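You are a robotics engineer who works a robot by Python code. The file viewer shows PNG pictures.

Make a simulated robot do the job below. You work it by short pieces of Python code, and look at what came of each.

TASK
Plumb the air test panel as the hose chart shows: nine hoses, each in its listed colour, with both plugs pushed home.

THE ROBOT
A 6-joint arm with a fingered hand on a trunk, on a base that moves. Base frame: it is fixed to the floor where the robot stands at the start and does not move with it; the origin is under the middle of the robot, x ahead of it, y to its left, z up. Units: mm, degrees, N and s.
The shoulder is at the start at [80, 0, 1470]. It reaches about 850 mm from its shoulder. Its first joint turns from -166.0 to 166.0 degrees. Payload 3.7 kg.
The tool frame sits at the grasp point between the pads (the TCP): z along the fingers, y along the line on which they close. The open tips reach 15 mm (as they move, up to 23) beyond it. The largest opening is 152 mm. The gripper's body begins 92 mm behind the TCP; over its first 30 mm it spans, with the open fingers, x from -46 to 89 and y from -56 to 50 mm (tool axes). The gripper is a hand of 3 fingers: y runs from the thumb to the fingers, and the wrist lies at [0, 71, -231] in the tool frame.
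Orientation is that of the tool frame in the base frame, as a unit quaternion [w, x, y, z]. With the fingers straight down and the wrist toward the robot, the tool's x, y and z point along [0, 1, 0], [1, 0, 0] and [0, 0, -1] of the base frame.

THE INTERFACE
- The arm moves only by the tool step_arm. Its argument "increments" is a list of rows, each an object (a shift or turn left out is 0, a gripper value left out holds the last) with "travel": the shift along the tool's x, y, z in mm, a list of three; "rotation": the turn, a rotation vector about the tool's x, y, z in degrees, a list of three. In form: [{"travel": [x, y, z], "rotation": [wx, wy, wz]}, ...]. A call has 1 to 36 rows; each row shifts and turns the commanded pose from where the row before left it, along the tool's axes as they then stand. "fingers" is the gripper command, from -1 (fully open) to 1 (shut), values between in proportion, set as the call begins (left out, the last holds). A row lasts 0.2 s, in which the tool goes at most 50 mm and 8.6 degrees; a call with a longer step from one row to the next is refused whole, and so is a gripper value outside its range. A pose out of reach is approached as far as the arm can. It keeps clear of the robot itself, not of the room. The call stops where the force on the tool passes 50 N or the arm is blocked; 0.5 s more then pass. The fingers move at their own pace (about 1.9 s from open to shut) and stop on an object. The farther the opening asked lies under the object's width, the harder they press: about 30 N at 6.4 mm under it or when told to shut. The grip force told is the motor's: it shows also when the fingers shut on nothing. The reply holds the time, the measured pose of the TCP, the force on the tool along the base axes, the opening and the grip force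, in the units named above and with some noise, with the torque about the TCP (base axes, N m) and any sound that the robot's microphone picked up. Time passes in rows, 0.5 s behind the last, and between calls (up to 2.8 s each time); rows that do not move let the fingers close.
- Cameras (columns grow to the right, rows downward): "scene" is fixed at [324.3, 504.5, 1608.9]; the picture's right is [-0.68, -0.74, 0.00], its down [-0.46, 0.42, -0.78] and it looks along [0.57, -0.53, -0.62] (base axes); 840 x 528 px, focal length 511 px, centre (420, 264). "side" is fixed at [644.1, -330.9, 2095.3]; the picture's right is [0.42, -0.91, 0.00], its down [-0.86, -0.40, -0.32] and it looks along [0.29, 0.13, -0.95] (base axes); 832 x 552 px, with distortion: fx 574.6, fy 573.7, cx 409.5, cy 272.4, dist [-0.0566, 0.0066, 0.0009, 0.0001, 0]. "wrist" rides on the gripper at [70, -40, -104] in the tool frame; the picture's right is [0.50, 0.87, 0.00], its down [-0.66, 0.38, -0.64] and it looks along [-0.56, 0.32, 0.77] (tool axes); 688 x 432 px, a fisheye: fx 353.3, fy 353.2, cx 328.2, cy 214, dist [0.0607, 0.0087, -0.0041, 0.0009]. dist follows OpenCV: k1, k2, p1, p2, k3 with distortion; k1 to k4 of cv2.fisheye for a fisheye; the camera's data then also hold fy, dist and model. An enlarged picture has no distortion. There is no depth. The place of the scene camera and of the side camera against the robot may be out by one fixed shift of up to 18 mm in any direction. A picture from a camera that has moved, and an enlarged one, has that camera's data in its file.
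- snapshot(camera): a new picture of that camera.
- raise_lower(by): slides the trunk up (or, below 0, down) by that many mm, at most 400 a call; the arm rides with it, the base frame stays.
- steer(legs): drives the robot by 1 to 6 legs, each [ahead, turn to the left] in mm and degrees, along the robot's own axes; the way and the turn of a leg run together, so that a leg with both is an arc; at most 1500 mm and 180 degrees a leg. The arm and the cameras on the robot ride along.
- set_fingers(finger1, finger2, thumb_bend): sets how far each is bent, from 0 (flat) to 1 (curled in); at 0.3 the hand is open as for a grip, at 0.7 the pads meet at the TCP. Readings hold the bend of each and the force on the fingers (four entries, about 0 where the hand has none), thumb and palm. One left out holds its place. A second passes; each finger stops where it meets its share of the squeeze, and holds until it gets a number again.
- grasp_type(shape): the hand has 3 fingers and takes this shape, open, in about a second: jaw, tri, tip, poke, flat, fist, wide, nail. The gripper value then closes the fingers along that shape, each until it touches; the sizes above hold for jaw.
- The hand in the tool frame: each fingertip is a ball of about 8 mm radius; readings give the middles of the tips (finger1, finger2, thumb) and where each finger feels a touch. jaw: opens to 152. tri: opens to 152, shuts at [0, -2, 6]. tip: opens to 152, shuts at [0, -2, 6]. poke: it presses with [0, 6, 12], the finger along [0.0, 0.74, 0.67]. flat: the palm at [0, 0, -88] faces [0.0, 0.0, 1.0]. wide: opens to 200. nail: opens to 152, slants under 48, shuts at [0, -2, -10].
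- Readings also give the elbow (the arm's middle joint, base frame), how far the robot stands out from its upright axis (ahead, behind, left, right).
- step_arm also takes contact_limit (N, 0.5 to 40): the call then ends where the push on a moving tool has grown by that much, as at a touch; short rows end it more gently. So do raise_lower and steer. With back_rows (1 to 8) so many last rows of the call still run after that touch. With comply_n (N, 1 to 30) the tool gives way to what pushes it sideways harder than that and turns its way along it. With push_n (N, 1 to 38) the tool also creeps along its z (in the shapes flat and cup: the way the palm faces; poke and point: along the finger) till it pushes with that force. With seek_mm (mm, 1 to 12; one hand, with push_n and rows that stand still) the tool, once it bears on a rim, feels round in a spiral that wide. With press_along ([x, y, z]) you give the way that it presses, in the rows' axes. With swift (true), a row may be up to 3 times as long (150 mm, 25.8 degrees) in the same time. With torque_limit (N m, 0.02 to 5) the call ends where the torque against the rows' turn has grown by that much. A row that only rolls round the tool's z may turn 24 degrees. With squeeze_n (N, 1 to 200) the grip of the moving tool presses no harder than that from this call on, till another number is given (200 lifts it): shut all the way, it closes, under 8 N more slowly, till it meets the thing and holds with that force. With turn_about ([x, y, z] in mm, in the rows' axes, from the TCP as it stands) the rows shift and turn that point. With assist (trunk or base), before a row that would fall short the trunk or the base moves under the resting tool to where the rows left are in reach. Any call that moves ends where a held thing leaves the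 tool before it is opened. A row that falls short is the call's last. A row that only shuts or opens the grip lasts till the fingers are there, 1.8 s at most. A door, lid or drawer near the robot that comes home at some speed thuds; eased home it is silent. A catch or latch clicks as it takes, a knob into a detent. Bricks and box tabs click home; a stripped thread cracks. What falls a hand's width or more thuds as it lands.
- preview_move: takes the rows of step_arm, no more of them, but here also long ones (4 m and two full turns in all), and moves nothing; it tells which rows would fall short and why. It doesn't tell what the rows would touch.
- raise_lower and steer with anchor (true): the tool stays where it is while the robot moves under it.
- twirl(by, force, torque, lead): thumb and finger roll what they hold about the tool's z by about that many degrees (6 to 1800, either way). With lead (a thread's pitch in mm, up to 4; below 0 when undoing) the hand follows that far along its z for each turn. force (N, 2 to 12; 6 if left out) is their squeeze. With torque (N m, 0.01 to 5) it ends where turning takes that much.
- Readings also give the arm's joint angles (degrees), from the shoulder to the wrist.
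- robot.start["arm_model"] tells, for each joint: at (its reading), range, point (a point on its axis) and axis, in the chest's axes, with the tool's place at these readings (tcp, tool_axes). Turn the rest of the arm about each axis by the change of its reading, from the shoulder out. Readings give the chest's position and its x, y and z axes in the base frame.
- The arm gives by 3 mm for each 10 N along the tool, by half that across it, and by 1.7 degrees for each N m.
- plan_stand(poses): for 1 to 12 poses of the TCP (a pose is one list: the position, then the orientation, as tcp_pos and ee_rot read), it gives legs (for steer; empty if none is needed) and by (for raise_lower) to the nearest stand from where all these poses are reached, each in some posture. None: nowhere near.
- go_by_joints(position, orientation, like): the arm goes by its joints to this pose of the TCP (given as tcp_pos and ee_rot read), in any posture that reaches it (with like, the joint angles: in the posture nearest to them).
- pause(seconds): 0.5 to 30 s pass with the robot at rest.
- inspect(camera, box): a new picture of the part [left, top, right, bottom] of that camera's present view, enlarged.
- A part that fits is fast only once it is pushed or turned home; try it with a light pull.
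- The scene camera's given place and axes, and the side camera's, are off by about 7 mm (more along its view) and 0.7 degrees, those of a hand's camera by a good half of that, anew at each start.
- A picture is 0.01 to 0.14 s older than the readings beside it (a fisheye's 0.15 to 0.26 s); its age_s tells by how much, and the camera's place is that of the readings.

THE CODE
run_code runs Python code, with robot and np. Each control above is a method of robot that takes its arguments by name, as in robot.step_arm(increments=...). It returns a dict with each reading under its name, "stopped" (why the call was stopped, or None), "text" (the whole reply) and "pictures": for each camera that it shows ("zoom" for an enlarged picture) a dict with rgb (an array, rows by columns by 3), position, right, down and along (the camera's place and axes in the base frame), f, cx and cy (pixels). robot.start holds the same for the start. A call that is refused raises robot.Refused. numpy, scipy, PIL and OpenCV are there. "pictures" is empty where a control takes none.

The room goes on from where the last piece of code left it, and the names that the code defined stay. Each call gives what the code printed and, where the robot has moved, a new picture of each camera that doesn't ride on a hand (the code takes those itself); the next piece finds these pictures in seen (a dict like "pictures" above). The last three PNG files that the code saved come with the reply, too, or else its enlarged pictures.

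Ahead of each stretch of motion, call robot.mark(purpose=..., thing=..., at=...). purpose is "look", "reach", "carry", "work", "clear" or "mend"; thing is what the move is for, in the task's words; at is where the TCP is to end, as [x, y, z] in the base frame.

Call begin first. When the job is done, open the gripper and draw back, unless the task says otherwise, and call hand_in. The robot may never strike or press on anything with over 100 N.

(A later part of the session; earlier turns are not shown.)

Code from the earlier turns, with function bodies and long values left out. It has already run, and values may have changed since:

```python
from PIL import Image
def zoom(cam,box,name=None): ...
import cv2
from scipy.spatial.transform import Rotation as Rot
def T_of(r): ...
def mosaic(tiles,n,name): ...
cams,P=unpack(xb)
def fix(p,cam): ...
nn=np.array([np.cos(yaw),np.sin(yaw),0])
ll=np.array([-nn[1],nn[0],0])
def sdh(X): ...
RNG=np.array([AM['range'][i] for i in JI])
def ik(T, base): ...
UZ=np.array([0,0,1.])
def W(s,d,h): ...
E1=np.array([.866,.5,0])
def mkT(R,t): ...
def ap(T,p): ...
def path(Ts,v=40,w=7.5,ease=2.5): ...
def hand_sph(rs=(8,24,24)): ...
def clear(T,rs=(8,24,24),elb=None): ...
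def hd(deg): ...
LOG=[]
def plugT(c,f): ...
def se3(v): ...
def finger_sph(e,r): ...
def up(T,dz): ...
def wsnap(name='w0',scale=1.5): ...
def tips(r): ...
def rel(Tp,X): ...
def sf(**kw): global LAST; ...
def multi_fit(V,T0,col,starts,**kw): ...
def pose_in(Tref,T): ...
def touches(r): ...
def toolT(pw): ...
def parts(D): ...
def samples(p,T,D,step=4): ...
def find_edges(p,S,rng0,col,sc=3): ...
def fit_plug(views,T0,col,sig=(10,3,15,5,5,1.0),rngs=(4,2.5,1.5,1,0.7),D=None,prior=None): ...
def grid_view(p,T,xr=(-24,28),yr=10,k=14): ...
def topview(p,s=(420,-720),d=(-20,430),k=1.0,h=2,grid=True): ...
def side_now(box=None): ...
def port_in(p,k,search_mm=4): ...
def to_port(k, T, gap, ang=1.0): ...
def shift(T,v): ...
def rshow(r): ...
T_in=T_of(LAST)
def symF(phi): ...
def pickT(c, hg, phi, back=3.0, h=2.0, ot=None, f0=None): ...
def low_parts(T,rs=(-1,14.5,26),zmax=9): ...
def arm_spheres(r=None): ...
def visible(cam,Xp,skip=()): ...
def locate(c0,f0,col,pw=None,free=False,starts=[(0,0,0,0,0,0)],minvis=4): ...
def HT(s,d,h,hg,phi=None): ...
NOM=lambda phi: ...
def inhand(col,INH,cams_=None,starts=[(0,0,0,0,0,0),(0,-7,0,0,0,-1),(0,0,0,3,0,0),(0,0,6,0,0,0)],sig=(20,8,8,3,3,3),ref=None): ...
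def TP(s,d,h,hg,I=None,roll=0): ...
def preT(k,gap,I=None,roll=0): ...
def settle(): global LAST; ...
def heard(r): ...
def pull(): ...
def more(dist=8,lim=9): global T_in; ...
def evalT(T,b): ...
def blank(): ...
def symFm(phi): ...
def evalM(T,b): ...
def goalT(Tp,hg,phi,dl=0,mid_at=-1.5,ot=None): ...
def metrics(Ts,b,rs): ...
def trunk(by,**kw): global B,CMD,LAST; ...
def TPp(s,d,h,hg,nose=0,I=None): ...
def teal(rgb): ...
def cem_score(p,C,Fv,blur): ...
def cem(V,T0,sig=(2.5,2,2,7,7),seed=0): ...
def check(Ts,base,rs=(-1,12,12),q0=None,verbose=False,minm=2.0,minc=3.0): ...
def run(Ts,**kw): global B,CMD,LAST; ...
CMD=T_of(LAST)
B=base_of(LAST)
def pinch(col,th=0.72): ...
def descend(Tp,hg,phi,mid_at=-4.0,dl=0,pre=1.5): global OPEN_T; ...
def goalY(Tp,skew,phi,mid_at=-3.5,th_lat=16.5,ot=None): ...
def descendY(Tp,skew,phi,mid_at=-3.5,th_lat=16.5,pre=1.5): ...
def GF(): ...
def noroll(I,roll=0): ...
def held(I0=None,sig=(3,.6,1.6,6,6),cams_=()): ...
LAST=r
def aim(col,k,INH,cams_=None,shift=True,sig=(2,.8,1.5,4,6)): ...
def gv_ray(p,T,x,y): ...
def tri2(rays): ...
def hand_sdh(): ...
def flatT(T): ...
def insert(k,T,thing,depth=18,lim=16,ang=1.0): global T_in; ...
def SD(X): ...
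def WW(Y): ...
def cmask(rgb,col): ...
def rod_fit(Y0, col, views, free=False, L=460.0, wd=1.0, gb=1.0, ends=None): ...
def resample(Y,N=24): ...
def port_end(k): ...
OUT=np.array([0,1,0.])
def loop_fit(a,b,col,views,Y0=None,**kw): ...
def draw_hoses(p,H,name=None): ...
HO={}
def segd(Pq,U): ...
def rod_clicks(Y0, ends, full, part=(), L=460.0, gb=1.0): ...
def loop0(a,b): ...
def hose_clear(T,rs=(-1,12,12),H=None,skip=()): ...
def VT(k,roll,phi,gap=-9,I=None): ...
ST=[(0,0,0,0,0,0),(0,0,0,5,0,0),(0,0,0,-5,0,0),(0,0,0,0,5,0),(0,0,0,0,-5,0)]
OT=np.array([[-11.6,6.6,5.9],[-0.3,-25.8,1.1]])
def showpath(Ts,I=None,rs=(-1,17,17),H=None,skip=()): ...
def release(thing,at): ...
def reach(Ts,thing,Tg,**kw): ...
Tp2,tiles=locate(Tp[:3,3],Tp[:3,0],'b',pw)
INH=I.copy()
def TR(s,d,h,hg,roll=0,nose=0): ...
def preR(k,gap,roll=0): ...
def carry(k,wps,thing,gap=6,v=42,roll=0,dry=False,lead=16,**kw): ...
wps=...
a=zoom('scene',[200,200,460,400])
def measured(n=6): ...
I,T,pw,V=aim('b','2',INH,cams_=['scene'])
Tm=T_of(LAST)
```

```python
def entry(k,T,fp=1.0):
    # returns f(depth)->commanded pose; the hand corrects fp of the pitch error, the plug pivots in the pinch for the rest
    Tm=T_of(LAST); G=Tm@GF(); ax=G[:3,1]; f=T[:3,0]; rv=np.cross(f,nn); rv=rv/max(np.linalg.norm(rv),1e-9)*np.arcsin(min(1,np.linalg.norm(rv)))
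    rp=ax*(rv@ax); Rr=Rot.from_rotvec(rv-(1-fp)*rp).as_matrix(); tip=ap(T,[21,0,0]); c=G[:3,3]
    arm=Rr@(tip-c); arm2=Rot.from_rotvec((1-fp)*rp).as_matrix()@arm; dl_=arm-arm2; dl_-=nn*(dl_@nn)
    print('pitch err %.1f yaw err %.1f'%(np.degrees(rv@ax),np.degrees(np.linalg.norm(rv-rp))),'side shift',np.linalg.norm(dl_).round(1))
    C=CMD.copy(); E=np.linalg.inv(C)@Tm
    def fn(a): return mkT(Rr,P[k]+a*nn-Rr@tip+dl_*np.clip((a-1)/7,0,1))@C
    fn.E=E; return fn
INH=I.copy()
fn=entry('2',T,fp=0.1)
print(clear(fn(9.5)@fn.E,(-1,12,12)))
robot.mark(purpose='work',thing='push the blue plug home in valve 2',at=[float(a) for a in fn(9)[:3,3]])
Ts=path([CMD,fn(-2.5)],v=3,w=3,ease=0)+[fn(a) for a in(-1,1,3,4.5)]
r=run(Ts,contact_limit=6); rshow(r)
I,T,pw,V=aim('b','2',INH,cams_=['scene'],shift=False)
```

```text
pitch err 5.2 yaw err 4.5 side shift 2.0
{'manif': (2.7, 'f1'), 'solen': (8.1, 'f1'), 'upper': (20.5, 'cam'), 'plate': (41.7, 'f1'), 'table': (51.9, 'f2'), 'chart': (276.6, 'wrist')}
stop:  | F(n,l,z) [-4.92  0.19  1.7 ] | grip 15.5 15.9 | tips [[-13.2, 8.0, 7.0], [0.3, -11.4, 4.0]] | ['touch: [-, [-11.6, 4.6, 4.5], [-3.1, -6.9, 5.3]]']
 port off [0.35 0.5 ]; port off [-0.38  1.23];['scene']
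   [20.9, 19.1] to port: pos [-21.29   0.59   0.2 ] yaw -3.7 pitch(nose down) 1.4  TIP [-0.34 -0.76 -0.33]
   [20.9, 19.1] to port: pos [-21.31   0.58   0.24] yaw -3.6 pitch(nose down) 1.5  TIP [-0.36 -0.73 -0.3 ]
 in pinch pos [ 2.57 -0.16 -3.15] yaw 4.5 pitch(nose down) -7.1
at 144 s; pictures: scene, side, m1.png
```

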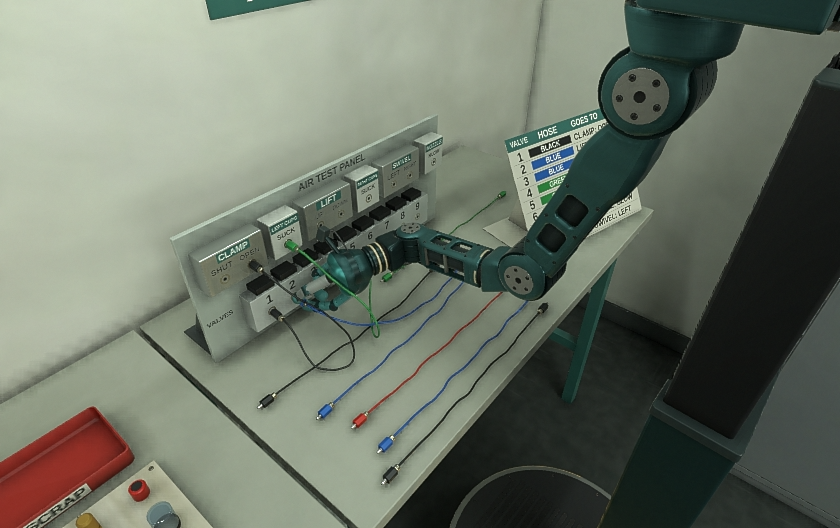

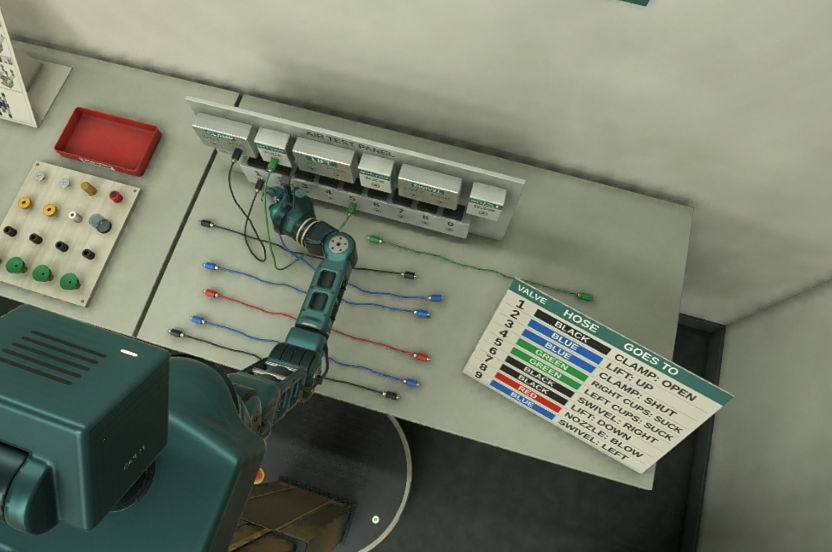

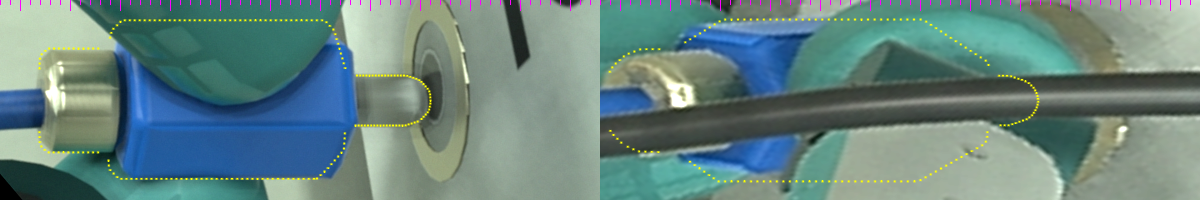

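```python
def onface(k,p,T,x,y,off=0):
    o,d=gv_ray(p,T,x,y); return o+d*((P[k]-off*nn-o)@nn)/(d@nn)
dv=onface('2',V[0],T,21.2,.8)-onface('2',V[0],T,20.9,0); print(dv@np.array([nn,ll,UZ]).T, rel(plugT(P['2'],nn),V[0]['position']))
C=CMD.copy()
Ts=[shift(C,-nn*3.5+dv*.5),shift(C,-nn*4.5+dv),shift(C,-nn*3+dv),shift(C,-nn*1+dv),shift(C,nn*.5+dv)]
Tb=T_of(LAST); r=run(Ts,contact_limit=7); rshow(r); print((T_of(r)[:3,3]-Tb[:3,3])@np.array([nn,ll,UZ]).T)
I,T,pw,V=aim('b','2',INH,cams_=['scene'],shift=False)
```

```text
[-0.    0.39  1.34] [-43.83 -43.47 131.67]
stop:  | F(n,l,z) [-3.75  0.63  2.2 ] | grip 15.7 17.3 | tips [[-13.2, 8.0, 7.0], [0.3, -11.4, 4.0]] | ['touch: [-, [-10.9, 2.9, 4.9], [-2.4, -6.7, 5.4]]']
[2.47 0.36 2.1 ]
 port off [-2.06 -1.14]; port off [-1.38  0.55];['scene']
   [17.2, 19.6] to port: pos [-20.38   2.17   3.25] yaw -2.8 pitch(nose down) 1.7  TIP [0.59 1.15 2.63]
   [17.4, 19.4] to port: pos [-20.37   2.18   3.24] yaw -2.8 pitch(nose down) 1.8  TIP [0.59 1.16 2.58]
 in pinch pos [ 2.32  0.03 -2.87] yaw 4.7 pitch(nose down) -6.2
at 145 s; pictures: scene, side, m1.png
```

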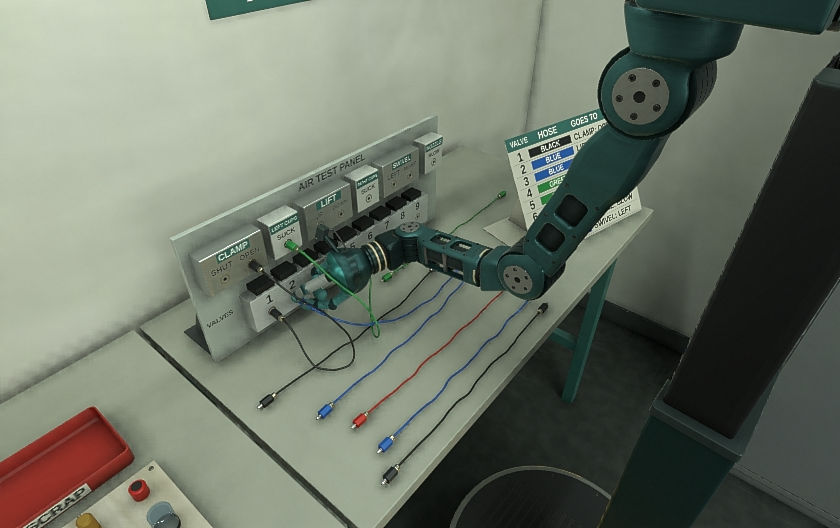

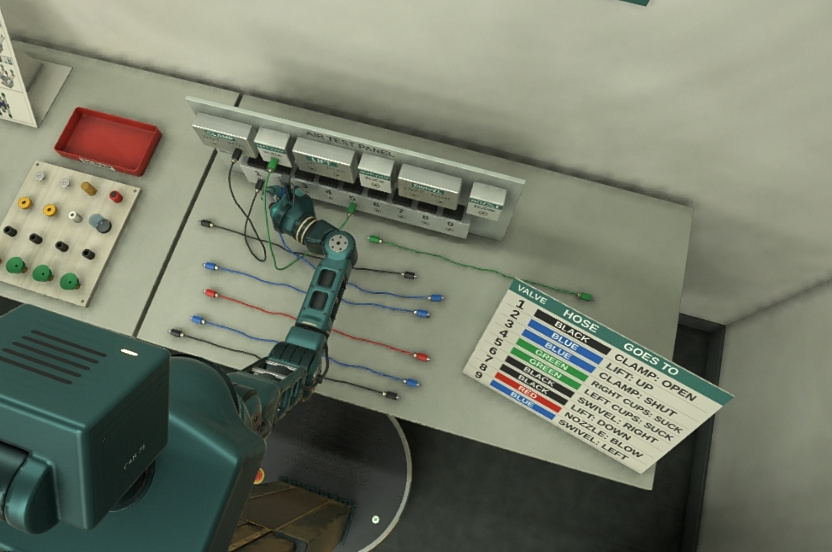

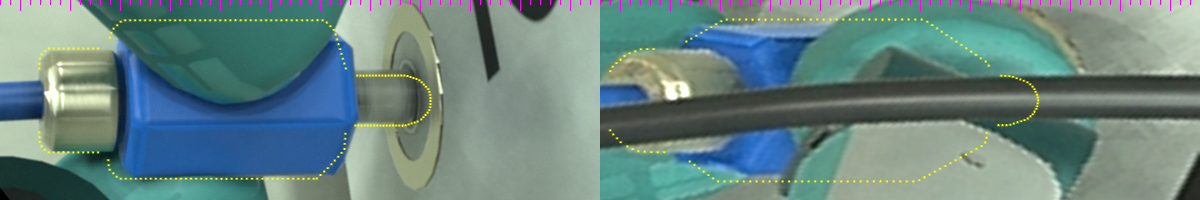

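```python
print(LAST['bend'])
assert LAST['bend'][2]>.6
r=sf(thumb_bend=0.78); rshow(r); print(r['bend'])
def more(dist=8,lim=9,side=np.zeros(3)):
    global T_in
    Tb=T_of(LAST); C=CMD.copy(); r=run([shift(C,nn*a+side*min(1,a/4)) for a in np.arange(2,dist+.1,2.)],contact_limit=lim); rshow(r); T_in=T_of(r); print('went',round((T_in[:3,3]-Tb[:3,3])@nn,1),'f1',r['finger forces'][0]); return bool(heard(r))
if min(r['finger forces'][1],r['finger forces'][4])>14:
    ok=more(12,13); print(ok)
I,T,pw,V=aim('b','2',INH,cams_=[],shift=False)
```

```text
[1.0, 0.66, 0.68]
stop:  | F(n,l,z) [-4.05  3.5   5.6 ] | grip 17.7 24.2 | tips [[-15.9, 8.5, 8.6], [0.2, -8.7, 3.2]] | ['mean force: [-3.82, 1.55, 4.33]', 'touch: [-, [-12.7, 5.9, 6.2], [-2.2, -3.3, 6.2]]']
[1.0, 0.64, 0.7]
stop:  | F(n,l,z) [-11.17   1.68   6.4 ] | grip 17.4 24.3 | tips [[-15.9, 8.5, 8.6], [-0.2, -6.7, 2.8]] | ['touch: [-, [-12.2, 7.7, 5.6], [-2.9, -3.7, 5.7]]', 'heard: snap']
went 6.8 f1 0.0
True
 port off [-2.56 -0.28];[]
   [15.6] to port: pos [-12.44   1.91   2.35] yaw 3.6 pitch(nose down) 1.5  TIP [8.51 3.25 1.81]
   [15.5] to port: pos [-12.56   1.92   2.27] yaw 3.2 pitch(nose down) 0.1  TIP [8.41 3.11 2.25]
 in pinch pos [ 2.37 -0.01 -4.31] yaw 10.1 pitch(nose down) 3.3
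at 148 s; pictures: scene, side, m1.png
```

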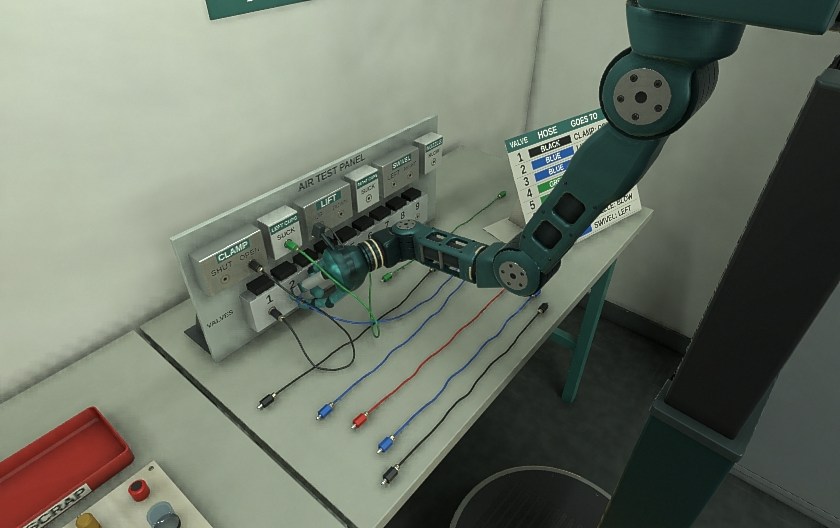

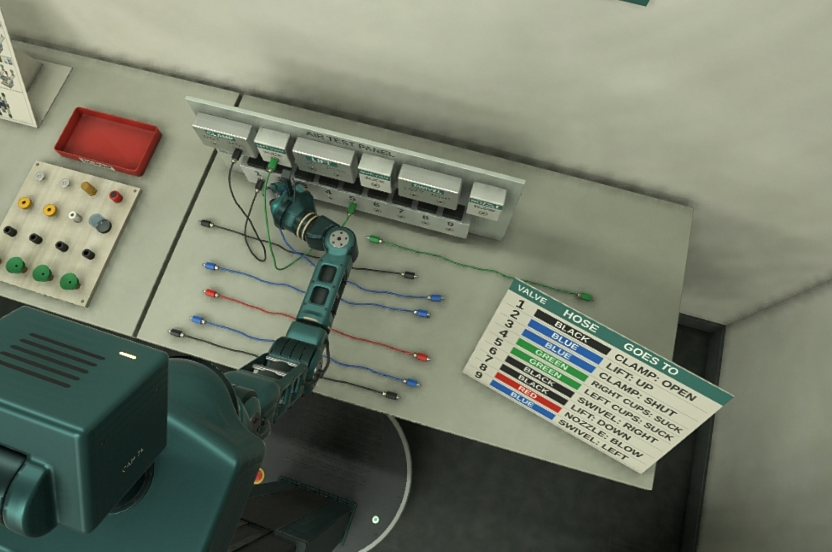

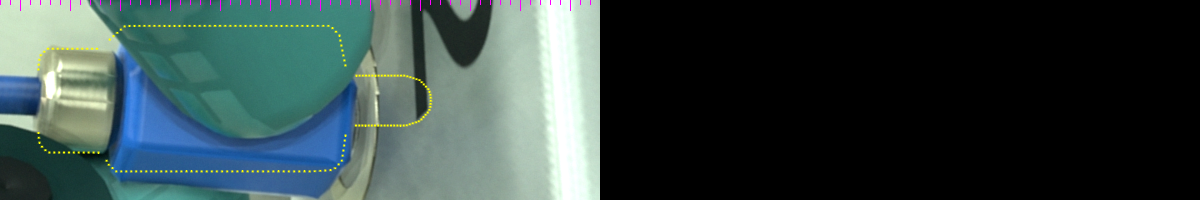

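```python
robot.mark(purpose='work',thing='light pull on the blue plug in valve 2',at=[float(a) for a in T_of(LAST)[:3,3]])
print(pull())
va=fix(zoom('scene',[220,220,500,420]),'scene'); vb=side_now([190,130,470,340])
Image.fromarray(va['rgb']).save('a.png'); Image.fromarray(vb['rgb']).save('b.png')
Tp,t2=locate(W(283,209,7),hd(93),'b',starts=ST); mosaic(t2,4,'m1'); Tp=flatT(Tp)
```

```text
pull 4.3 N, moved -1.4 []
True
plug at [283.28 209.19   6.9 ] heading 93.1 roll,pitch [-4.66  1.07] ['side', 'scene'] [95, 114] [0.09, 0.17]
at 149 s; pictures: scene, side, a.png, b.png, m1.png
```

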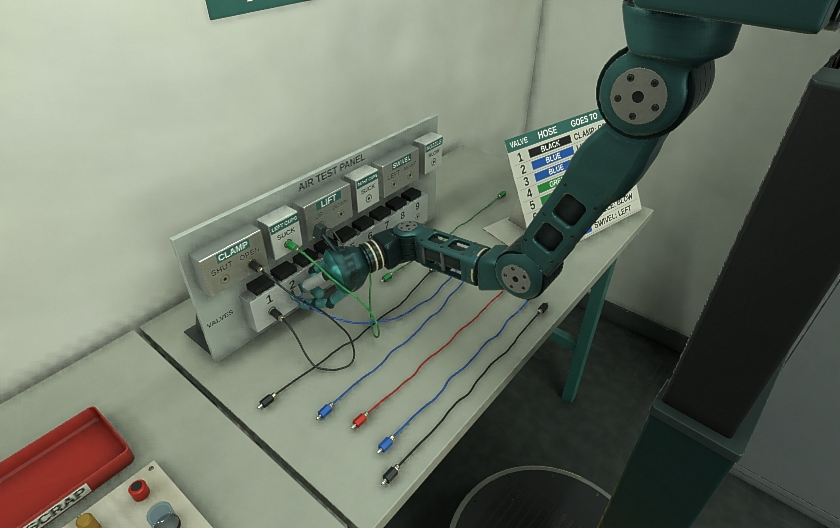

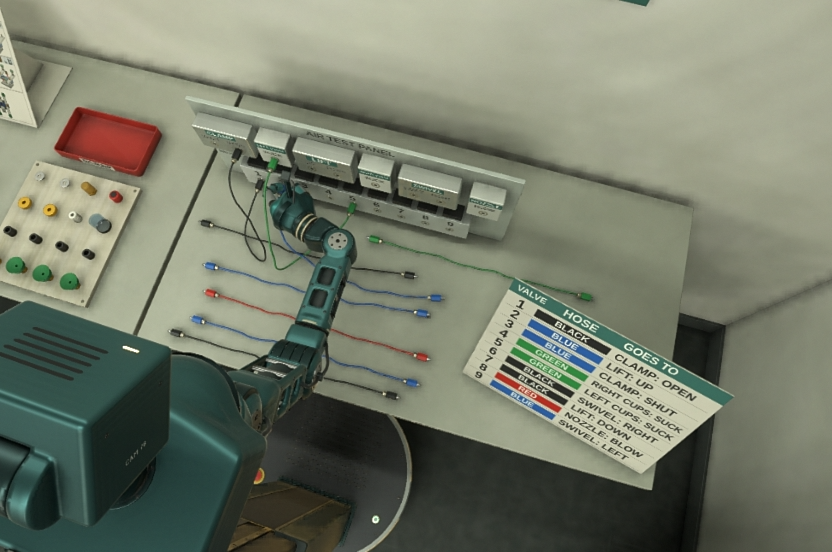

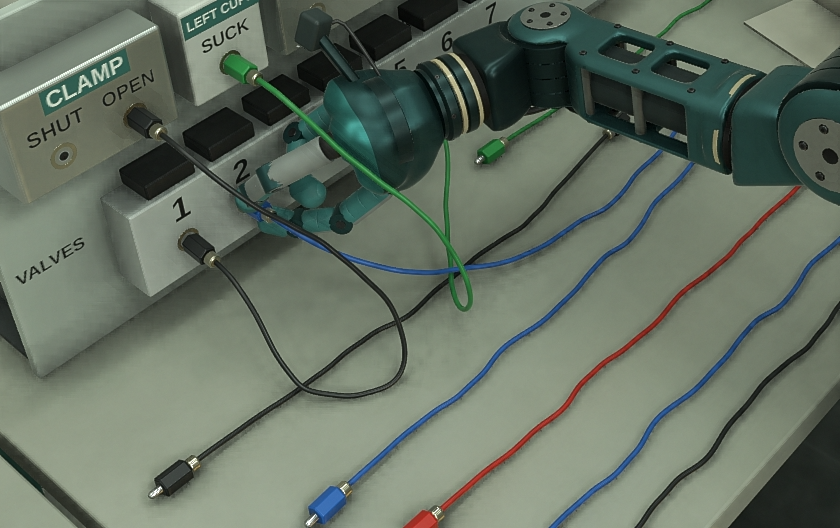

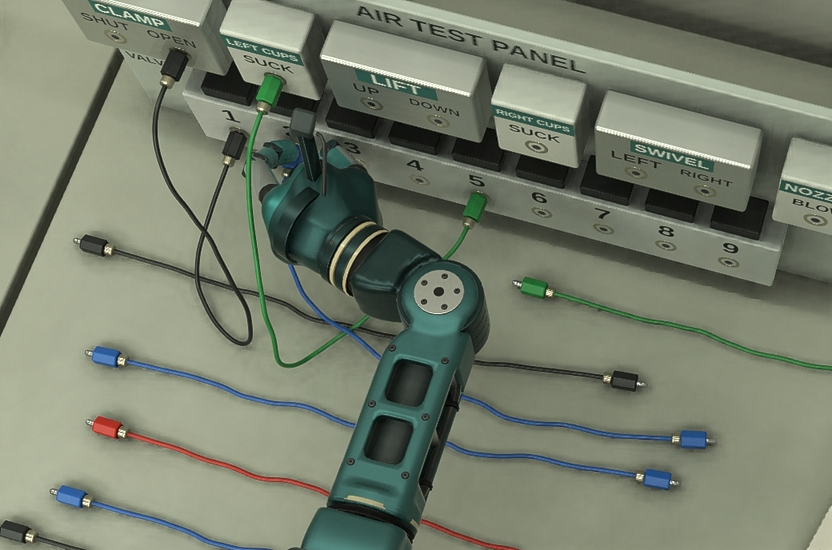

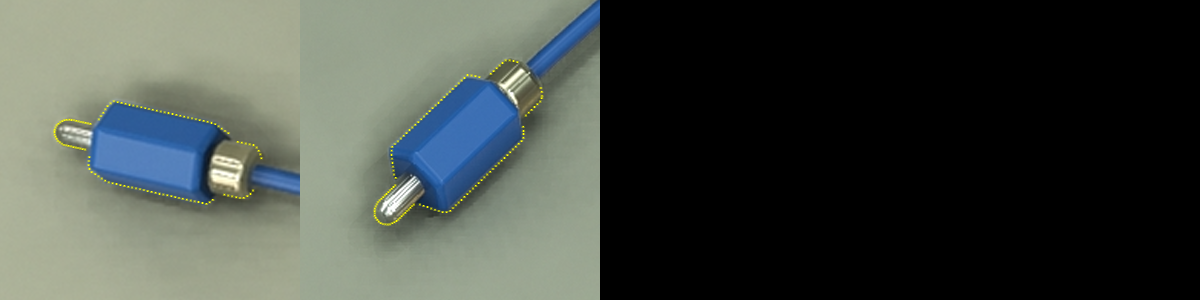

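```python
_,e=loop0('1','OPEN')
HO['1']=rod_clicks(HO['1'],e,[(va,[(213,262),(240,290),(265,345),(300,385),(350,396),(392,385),(405,355),(395,312),(360,272),(310,238),(250,200),(200,168),(162,137)]),(vb,[(227,167),(212,205),(200,245),(198,285),(215,322),(245,344),(249,315),(228,275),(200,230),(172,190),(156,135),(163,84)])])
_,e=loop0('5','LCUP')
HO['5']=rod_clicks(HO['5'],e,[(vb,[(468,228),(447,257),(405,290),(362,320),(325,348),(290,366),(276,355),(264,310),(254,250),(249,185),(252,140),(260,112)])],[(va,[(447,150),(448,220),(453,280),(465,309),(468,285),(447,240),(405,200),(350,160),(300,112),(265,83)])])
Y0=resample([port_end('2'),[160,80,65],[110,135,35],[20,160,5],[-100,150,2],[-212,141,7]])
HO['2']=rod_clicks(Y0,(port_end('2'),OUT,np.array([-212,141,7.]),np.array([-1,0,0.])),[],[(va,[(300,235),(350,258),(400,271),(465,268),(520,257),(575,225),(620,193),(655,158)]),(vb,[(293,270),(315,308),(348,332),(378,355),(470,402),(520,421),(570,431),(620,438),(668,439)])])
for k in HO: print(k,HO[k][::2].round().astype(int).tolist())
draw_hoses(va,HO.values(),'a'); draw_hoses(vb,HO.values(),'b')
def HR(s,d,h,hg,phi=45,roll=0): return plugT(W(s,d,h),hd(hg))@se3(np.array([roll,0,0,0,0,0.]))@np.linalg.inv(symF(phi))
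def resync():
    global CMD,OFF
    print('offset',((T_of(LAST)[:3,3]-CMD[:3,3])@np.array([nn,ll,UZ]).T).round(1),np.degrees(Rot.from_matrix(T_of(LAST)[:3,:3]@CMD[:3,:3].T).as_rotvec()).round(1))
resync()
HG=64; Tg=goalT(Tp,HG,48,mid_at=-4,ot=OT); C=CMD.copy(); G_=C@symF(45); print(sdh(G_[:3,3]),G_[:3,:3].T@np.array([nn,ll,UZ]).T)
wp=[C,shift(C,-nn*12+G_[:3,2]*20),HR(75,95,115,2,47,45),HR(60,170,130,10,50,22),HR(150,250,110,32,52,0),HR(260,232,55,58,49),up(Tg,16)]
Ts=path(wp,v=42,w=7.5); print(check(Ts,B,(-1,17,17))); showpath(Ts)
```

```text
1 [[221, 30, 75], [225, 66, 59], [233, 96, 33], [227, 128, 11], [200, 156, 2], [167, 166, 15], [160, 152, 51], [171, 137, 87], [190, 121, 118], [210, 105, 149], [229, 83, 176], [239, 49, 195]]
5 [[0, 30, 75], [16, 65, 65], [41, 89, 46], [68, 112, 28], [92, 142, 18], [111, 174, 30], [119, 185, 66], [123, 173, 103], [133, 147, 133], [145, 116, 155], [153, 85, 179], [158, 50, 197]]
2 [[165, 30, 75], [159, 68, 67], [140, 100, 54], [113, 124, 38], [78, 136, 23], [42, 147, 10], [4, 155, 5], [-36, 160, 5], [-76, 164, 6], [-115, 163, 7], [-155, 158, 6], [-193, 147, 6]]
offset [ 7.1 -0.8  0.4] [ 0.  -1.4 -0.7]
[167.34  24.31  80.6 ] [[ 0.98 -0.   -0.2 ]
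 [ 0.16  0.59  0.79]
 [ 0.12 -0.8   0.58]]
OK rows 18 margin (13.4, 10, [-10.0, -22.0, 134.0, 45.0, -93.0, 37.0]) jump 11.2 {'manif': (13.5, 'f1', 0), 'solen': (17.5, 'f1', 0), 'table': (18.3, 'f2', 17)}
True
[162.  28.  85.] 0 m 43 ((13.5, 'f1'), 'manif') {'5': (5, 'th', 386), '2': (2, 'f2', 0)}
[143.  39.  96.] 0 m 40 ((26.7, 'f1'), 'manif') {'5': (2, 'th', 386)}
[110.  60. 105.] -1 m 35 ((53.3, 'f1'), 'manif') {'5': (5, 'th', 366)}
[ 83.  84. 112.] 0 m 30 ((75.5, 'f2'), 'manif') {}
[ 69. 111. 120.] 2 m 24 ((92.5, 'f2'), 'table') {}
[ 63. 133. 125.] 4 m 21 ((100.6, 'f2'), 'table') {}
[ 60. 154. 129.] 6 m 18 ((107.4, 'f2'), 'table') {}
[ 62. 178. 130.] 9 m 15 ((111.3, 'f2'), 'table') {}
[ 75. 203. 127.] 14 m 14 ((111.5, 'f2'), 'table') {}
[ 97. 226. 123.] 19 m 14 ((109.7, 'f2'), 'table') {}
[122. 244. 117.] 25 m 13 ((106.3, 'f2'), 'table') {}
[150. 250. 110.] 32 m 14 ((100.6, 'f2'), 'table') {}
[179. 246. 100.] 39 m 19 ((90.5, 'f2'), 'table') {}
[210. 241.  86.] 46 m 19 ((76.6, 'f2'), 'table') {}
[240. 236.  69.] 53 m 18 ((59.7, 'f2'), 'table') {}
[268. 226.  47.] 60 m 17 ((37.3, 'f2'), 'table') {}
[277. 209.  33.] 63 m 17 ((23.1, 'f2'), 'table') {}
[279. 203.  28.] 64 m 17 ((18.3, 'f2'), 'table') {}
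at 149 s; pictures: a.png, b.png
```

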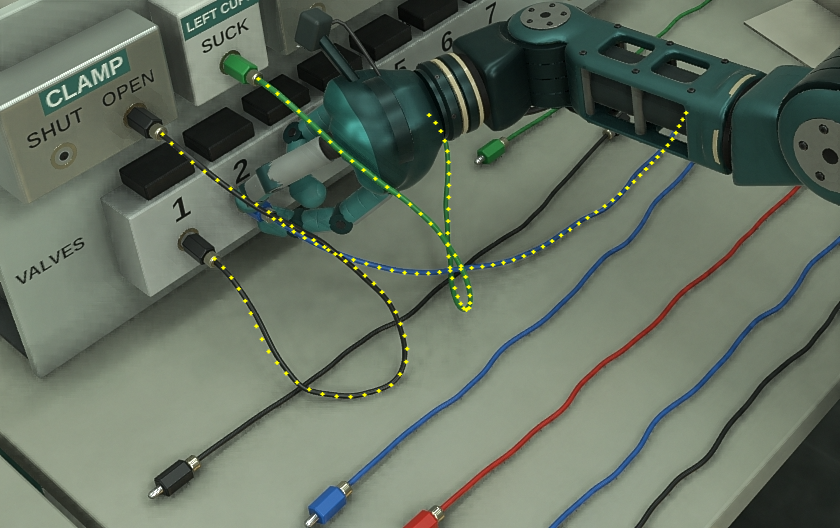

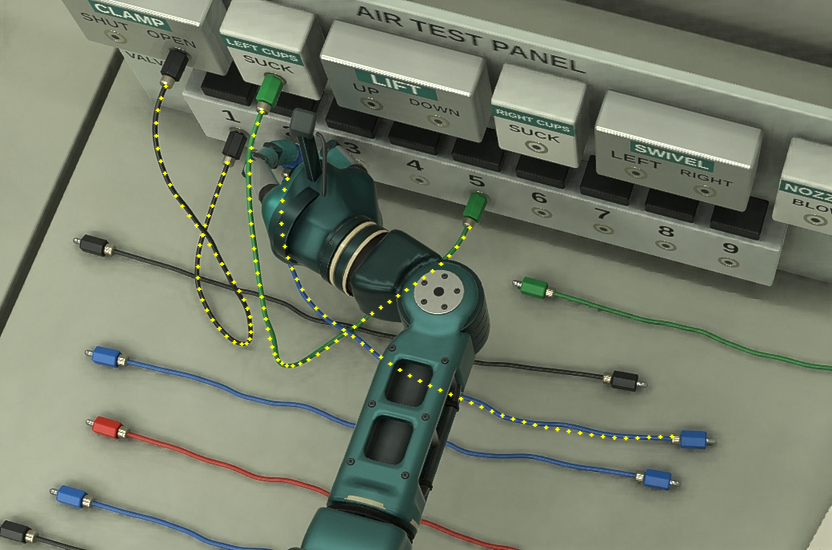

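```python
def sync(a=.6):
    global CMD
    M=T_of(LAST); rv=Rot.from_matrix(M[:3,:3]@CMD[:3,:3].T).as_rotvec(); print('sync',((M[:3,3]-CMD[:3,3])@np.array([nn,ll,UZ]).T).round(1),np.degrees(rv).round(1),'F',np.round(LAST['ft_force'],1))
    CMD=mkT(Rot.from_rotvec(rv*a).as_matrix()@CMD[:3,:3],M[:3,3])
release('the blue plug in valve 2',wp[1]); sync()
C=CMD.copy(); wp[0]=C; wp[1]=shift(C,-nn*14+G_[:3,2]*19); Ts=path(wp,v=42,w=7.5); PHI=48
reach(Ts,'left plug of a blue hose, for valve 3',Tg); resync()
pw=wsnap('w0')
Tp2,tiles=locate(Tp[:3,3],Tp[:3,0],'b',pw); mosaic(tiles,3,'m1')
print(rel(Tp,tips(LAST))[1:].round(1),LAST['bend'])
```

```text
stop:  | F(n,l,z) [-0.6  -2.84 -3.  ] | grip 3.4 0.0 | tips [[-11.3, 7.4, 7.2], [-0.2, -30.4, 2.7]] | ['mean force: [2.46, -0.7, -1.96]', 'touch: [-, [-7.8, 3.1, 5.1], -]']
sync [ 4.8 -2.9 -2.1] [-0.2 -0.8 -0.7] F [-0.2 -2.9 -3. ]
OK rows 18 margin (13.4, 10, [-11.0, -22.0, 134.0, 45.0, -93.0, 37.0]) jump 11.2 {'manif': (10.0, 'f1', 0), 'solen': (14.2, 'f1', 0), 'table': (18.3, 'f2', 17)}
Traceback (most recent call last):
  File "code135", line 8, in <module>
    reach(Ts,'left plug of a blue hose, for valve 3',Tg); resync()
    ~~~~~^^^^^^^^^^^^^^^^^^^^^^^^^^^^^^^^^^^^^^^^^^^^^^^
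  File "code121", line 7, in reach
    robot.mark(purpose='reach',thing=thing,at=[float(a) for a in Tg[:3,3]]); r=run(Ts,**kw); rshow(r); return r
                                                                               ~~~^^^^^^^^^
  File "code69", line 23, in run
    if np.linalg.norm(T_of(r)[:3,3]-part[-1][:3,3])>(22 if np.linalg.norm(r['ft_force'])>3 else 7): CMD=T_of(r); raise RuntimeError('fell short: '+r['text'][-400:])
                                                                                                                 ^^^^^^^^^^^^^^^^^^^^^^^^^^^^^^^^^^^^^^^^^^^^^^^^^^^
RuntimeError: fell short: row 11 (row 11: the arm would meet the robot's body; short by 11.0 mm and 2.0 degrees)
joints allow a turn about the tool's z of: [0.0, -220.0]
trunk travel left (down, up): [-768.0, 72.0]
robot x, y, heading: [494.4, -113.0, 5.7]
stands out: [368.0, 268.0, 304.0, 304.0]
chest position: [495.1, -110.6, 1407.1]
chest axes: [[0.9951, 0.099, -0.0002], [-0.099, 0.9951, 0.0001], [0.0003, -0.0001, 1.0]]
at 153 s; pictures: scene, side
```

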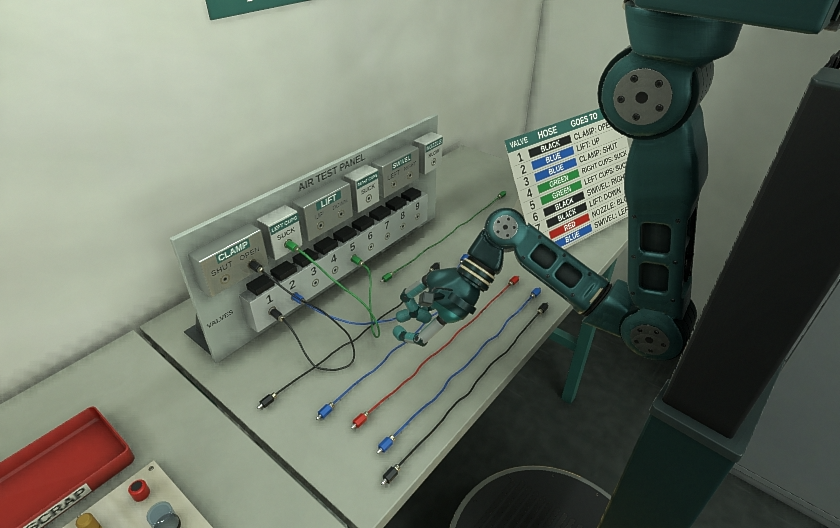

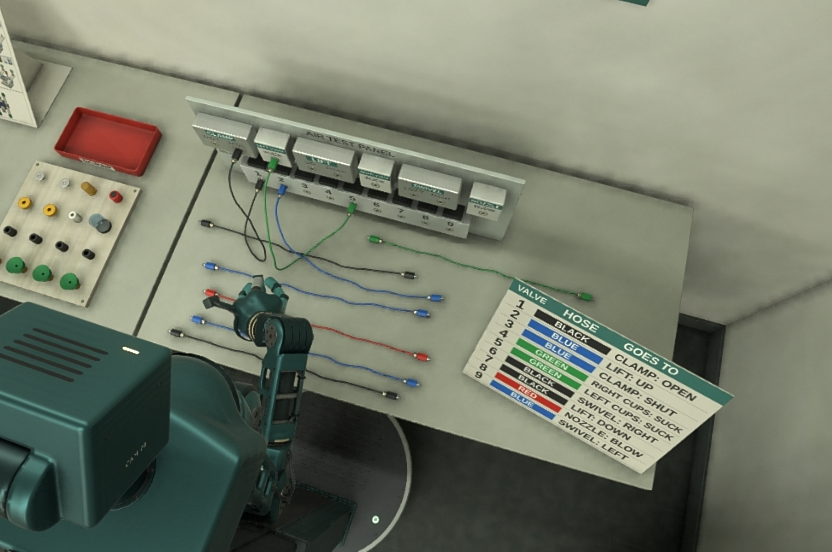

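```python
print(LAST['text'][:1500]); print(hand_sdh()); print(ik(T_of(LAST),B)[0][0].round(1), RNG)
for i,T_ in enumerate(Ts): print(i,ik(T_,B)[0][0].round(1))
for r_ in LOG:
    if r_['joint angles'][1]<-12: print(r_['time_s'],r_['joint angles'])
blank()
```

```text
time_s: 153.0
tcp_pos: [827.2, 84.2, 976.6]
ee_rot: [-0.051, 0.78, 0.445, 0.438]
ft_force: [1.2, -0.7, 0.4]
moment: [0.01, 0.02, 0.03]
finger_gap: 39.0
finger_force: 0.0
shape: fingers
bend: [1.0, 0.67, 0.58]
finger forces: [0.0, 0.1, 0.0, 0.0, 0.0, 0.1]
fingertips: [[-19.5, -11.1, -47.7], [-11.3, 7.2, 5.7], [0.4, -26.4, 1.5]]
joint angles: [-7.4, -22.0, 0.0, 133.3, 46.3, -94.2, 37.0]
elbow: [482.3, -125.7, 1080.0]
out of reach, approached as far as the arm can: row 11 (row 11: the arm would meet the robot's body; short by 11.0 mm and 2.0 degrees)
joints allow a turn about the tool's z of: [0.0, -220.0]
trunk travel left (down, up): [-768.0, 72.0]
robot x, y, heading: [494.4, -113.0, 5.7]
stands out: [368.0, 268.0, 304.0, 304.0]
chest position: [495.1, -110.6, 1407.1]
chest axes: [[0.9951, 0.099, -0.0002], [-0.099, 0.9951, 0.0001], [0.0003, -0.0001, 1.0]]
(array([115.64, 237.92, 119.48]), np.float64(23.660494073595675))
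[ -7.3 -21.9 133.1  46.4 -94.2  37. ] [[-164.  164.]
 [ -66.  124.]
 [   2.  147.]
 [-164.  164.]
 [-115.   55.]
 [-172.  172.]]
0 [ -2.4  12.7  72.2  87.3 -71.3  46.4]
1 [  0.4   9.9  78.4  86.1 -74.3  49.4]
2 [  5.7   4.9  86.4  85.  -79.4  47. ]
3 [ 10.9   0.3  93.5  83.1 -85.1  42.4]
4 [ 13.5  -3.7 102.9  78.  -90.4  42.9]
5 [ 13.7  -6.8 111.1  72.2 -93.6  43.9]
6 [ 13.1  -9.8 118.3  66.5 -96.7  44. ]
7 [ 11.7 -12.8 124.3  61.4 -99.8  42.3]
8 [   7.5  -16.7  129.    56.2 -100.2   39.4]
9 [ -0.1 -20.3 132.2  50.5 -97.6  37.3]
10 [-10.1 -22.3 133.4  44.7 -93.7  37. ]
11 [-19.  -21.  132.   40.1 -91.8  37.1]
12 [-23.8 -16.6 127.3  39.2 -93.3  34.9]
13 [-26.8 -11.3 120.4  40.3 -95.3  31.4]
14 [-29.   -5.7 111.8  41.8 -96.9  26.8]
15 [-30.7   0.6 100.6  42.1 -97.5  20.3]
16 [-29.9   5.2  92.3  41.8 -97.5  15.3]
17 [-29.7   6.8  89.4  41.6 -97.4  13.6]
153.0 [-7.4, -22.0, 0.0, 133.3, 46.3, -94.2, 37.0]
at 153 s; pictures: none.png
```

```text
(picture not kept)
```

```python
RNG[1,0]=-20.5
sync(1.0)
wp=[CMD,HR(165,230,104,37,49),HR(255,222,56,58,48),up(Tg,16)]
Ts=path(wp,v=42,w=7.5); print([round(ik(T_,B)[0][0][1],1) for T_ in Ts]); print(check(Ts[2:],B,(-1,17,17))); showpath(Ts)
assert check(Ts[2:],B,(-1,17,17)) and ik(Ts[0],B)[0][0][1]>-21.9
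robot.mark(purpose='reach',thing='left plug of a blue hose, for valve 3',at=[float(a) for a in Tg[:3,3]]); r=run(Ts); rshow(r); resync()
pw=wsnap('w0')
Tp2,tiles=locate(Tp[:3,3],Tp[:3,0],'b',pw); mosaic(tiles,3,'m1')
print(rel(Tp,tips(LAST))[1:].round(1),LAST['bend'])
```

```text
sync [0. 0. 0.] [0. 0. 0.] F [ 1.2 -0.7  0.4]
[np.float64(-21.1), np.float64(-18.9), np.float64(-15.0), np.float64(-11.0), np.float64(-7.1), np.float64(-3.1), np.float64(1.8), np.float64(5.5), np.float64(6.8)]
OK rows 7 margin (5.5, 0, [-17.0, -15.0, 128.0, 42.0, -98.0, 37.0]) jump 10.2 {'table': (18.3, 'f2', 6)}
True
[120. 237. 118.] 25 m 0 ((107.1, 'f2'), 'table') {}
[132. 235. 115.] 28 m 1 ((104.7, 'f2'), 'table') {}
[155. 232. 108.] 34 m 5 ((98.1, 'f2'), 'table') {}
[181. 228.  97.] 41 m 9 ((88.2, 'f2'), 'table') {}
[209. 226.  85.] 47 m 13 ((75.3, 'f2'), 'table') {}
[237. 224.  69.] 54 m 14 ((59.4, 'f2'), 'table') {}
[264. 218.  48.] 60 m 15 ((38.1, 'f2'), 'table') {}
[276. 207.  33.] 63 m 17 ((23.3, 'f2'), 'table') {}
[279. 203.  28.] 64 m 17 ((18.3, 'f2'), 'table') {}
OK rows 7 margin (5.5, 0, [-17.0, -15.0, 128.0, 42.0, -98.0, 37.0]) jump 10.2 {'table': (18.3, 'f2', 6)}
stop:  | F(n,l,z) [-0.24  0.44 -0.8 ] | grip 0.0 0.0 | tips [[-11.3, 7.2, 5.7], [0.4, -26.4, 1.5]] | []
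offset [ 1.3  1.4 -0.8] [ 0.2 -0.3  0.2]
plug at [283.94 209.9    8.09] heading 91.3 roll,pitch [8.63 1.6 ] ['scene'] [78, 80] [0.36, 0.09]
[[ -7.3 -18.8  20.5]
 [  2.9  15.5  18.2]] [1.0, 0.67, 0.58]
at 155 s; pictures: scene, side, w0.png, m1.png
```

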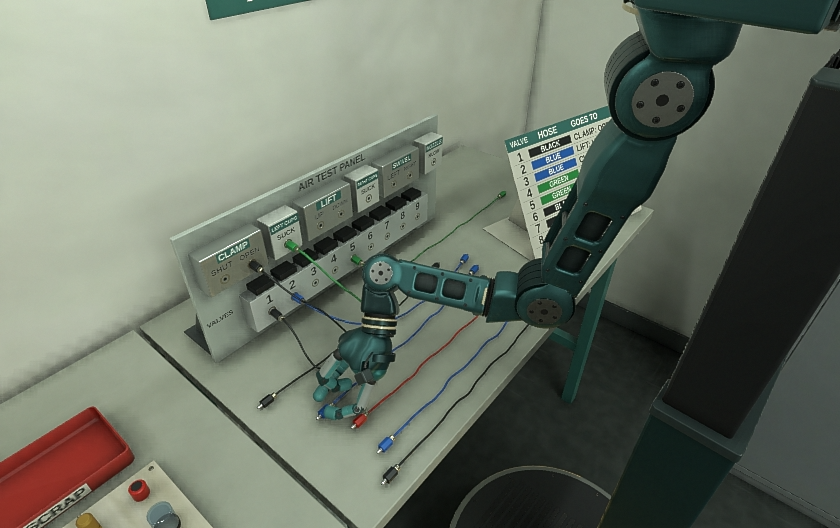

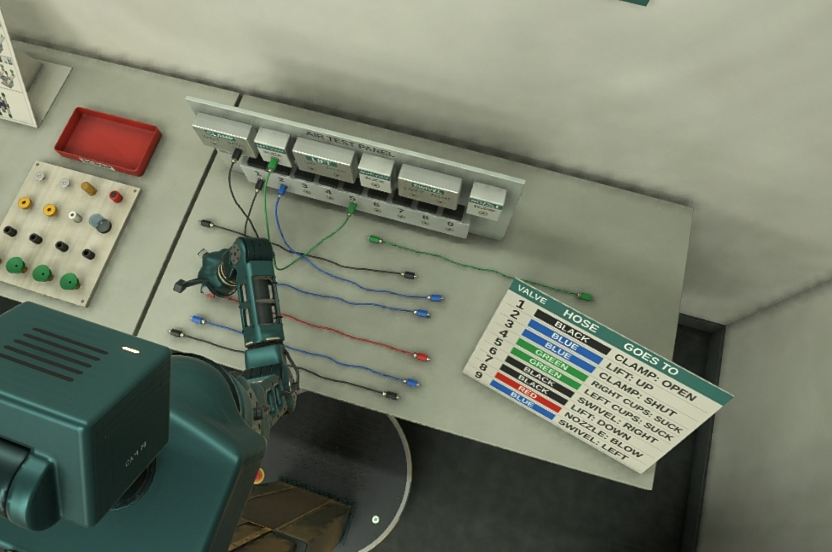

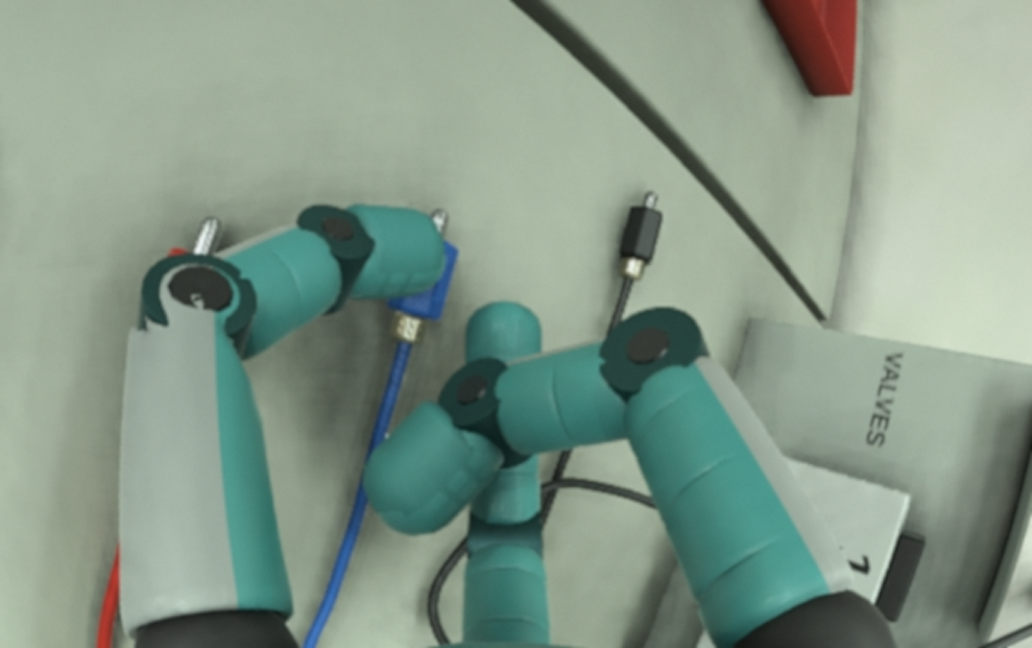

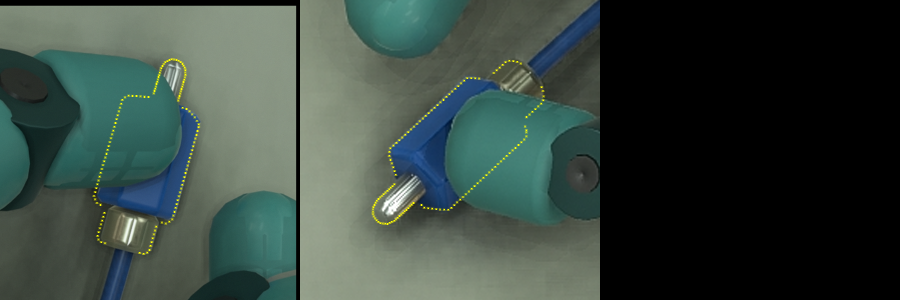

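```python
Tr=plugT(W(258,269,7),hd(90))
def plug_clear(T,Tq,rs=(-1,13.5,26.4)):
    S,N=hand_sph(rs); X=rel(Tq,ap(T,S[:,:3])); o=99,None
    for lo,hi,r_ in((-11,11,8.1),(11,21,2.5),(-18,-11,5.2),(-80,-18,2)):
        ax=np.maximum(np.maximum(lo-X[:,0],X[:,0]-hi),0); rad=np.maximum(np.hypot(X[:,1],X[:,2]+(5 if r_==2 else 0))-r_,0); d=np.hypot(ax,rad)-S[:,3]
        if d.min()<o[0]: o=round(float(d.min()),1),N[d.argmin()]
    return o
OT=np.array(LAST['fingertips'][1:])
for phi in(42,45,48):
    print(phi,[(hg,plug_clear(goalT(Tp,hg,phi,mid_at=-4,ot=OT),Tr),evalT(goalT(Tp,hg,phi,mid_at=-4,ot=OT),B)[0]) for hg in(54,58,64,70,76,82)])
blank()
```

```text
42 [(54, (1.4, 'th'), 22), (58, (0.4, 'th'), 19), (64, (0.6, 'th'), 15), (70, (1.3, 'th'), 12), (76, (2.4, 'th'), 9), (82, (3.9, 'th'), 6)]
45 [(54, (-0.5, 'th'), 24), (58, (-1.4, 'th'), 22), (64, (-1.1, 'th'), 18), (70, (-0.4, 'th'), 14), (76, (0.7, 'th'), 10), (82, (2.4, 'th'), 8)]
48 [(54, (-2.4, 'th'), 23), (58, (-3.3, 'th'), 24), (64, (-2.9, 'th'), 20), (70, (-2.2, 'th'), 16), (76, (-0.9, 'th'), 12), (82, (1.0, 'th'), 9)]
at 155 s; pictures: none.png
```

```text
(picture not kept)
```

```python
HG=66; PHI=43
t=descend(Tp,HG,PHI,mid_at=-3.5,dl=0.5,pre=0.0); print(LAST['bend'])
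if abs(t[0,1]+t[1,1])<5 and max(t[:,2])<6.5:
    r=sf(finger2=0.78,thumb_bend=0.66); rshow(r); print(r['bend'],rel(Tp,tips(r))[1:].round(1))
    I,T,pw,V=held(sig=(3,1,1.6,12,6))
pw=wsnap('w0')
```

```text
stop:  | F(n,l,z) [0.98 0.47 0.1 ] | grip 0.2 0.0 | tips [[-11.3, 7.2, 5.7], [0.2, -24.2, -2.7]] | []
tips at plug [[-8.5, -13.2, 4.8], [-2.4, 20.7, 7.1]]
[1.0, 0.67, 0.57]
at 156 s; pictures: scene, side, w0.png
```

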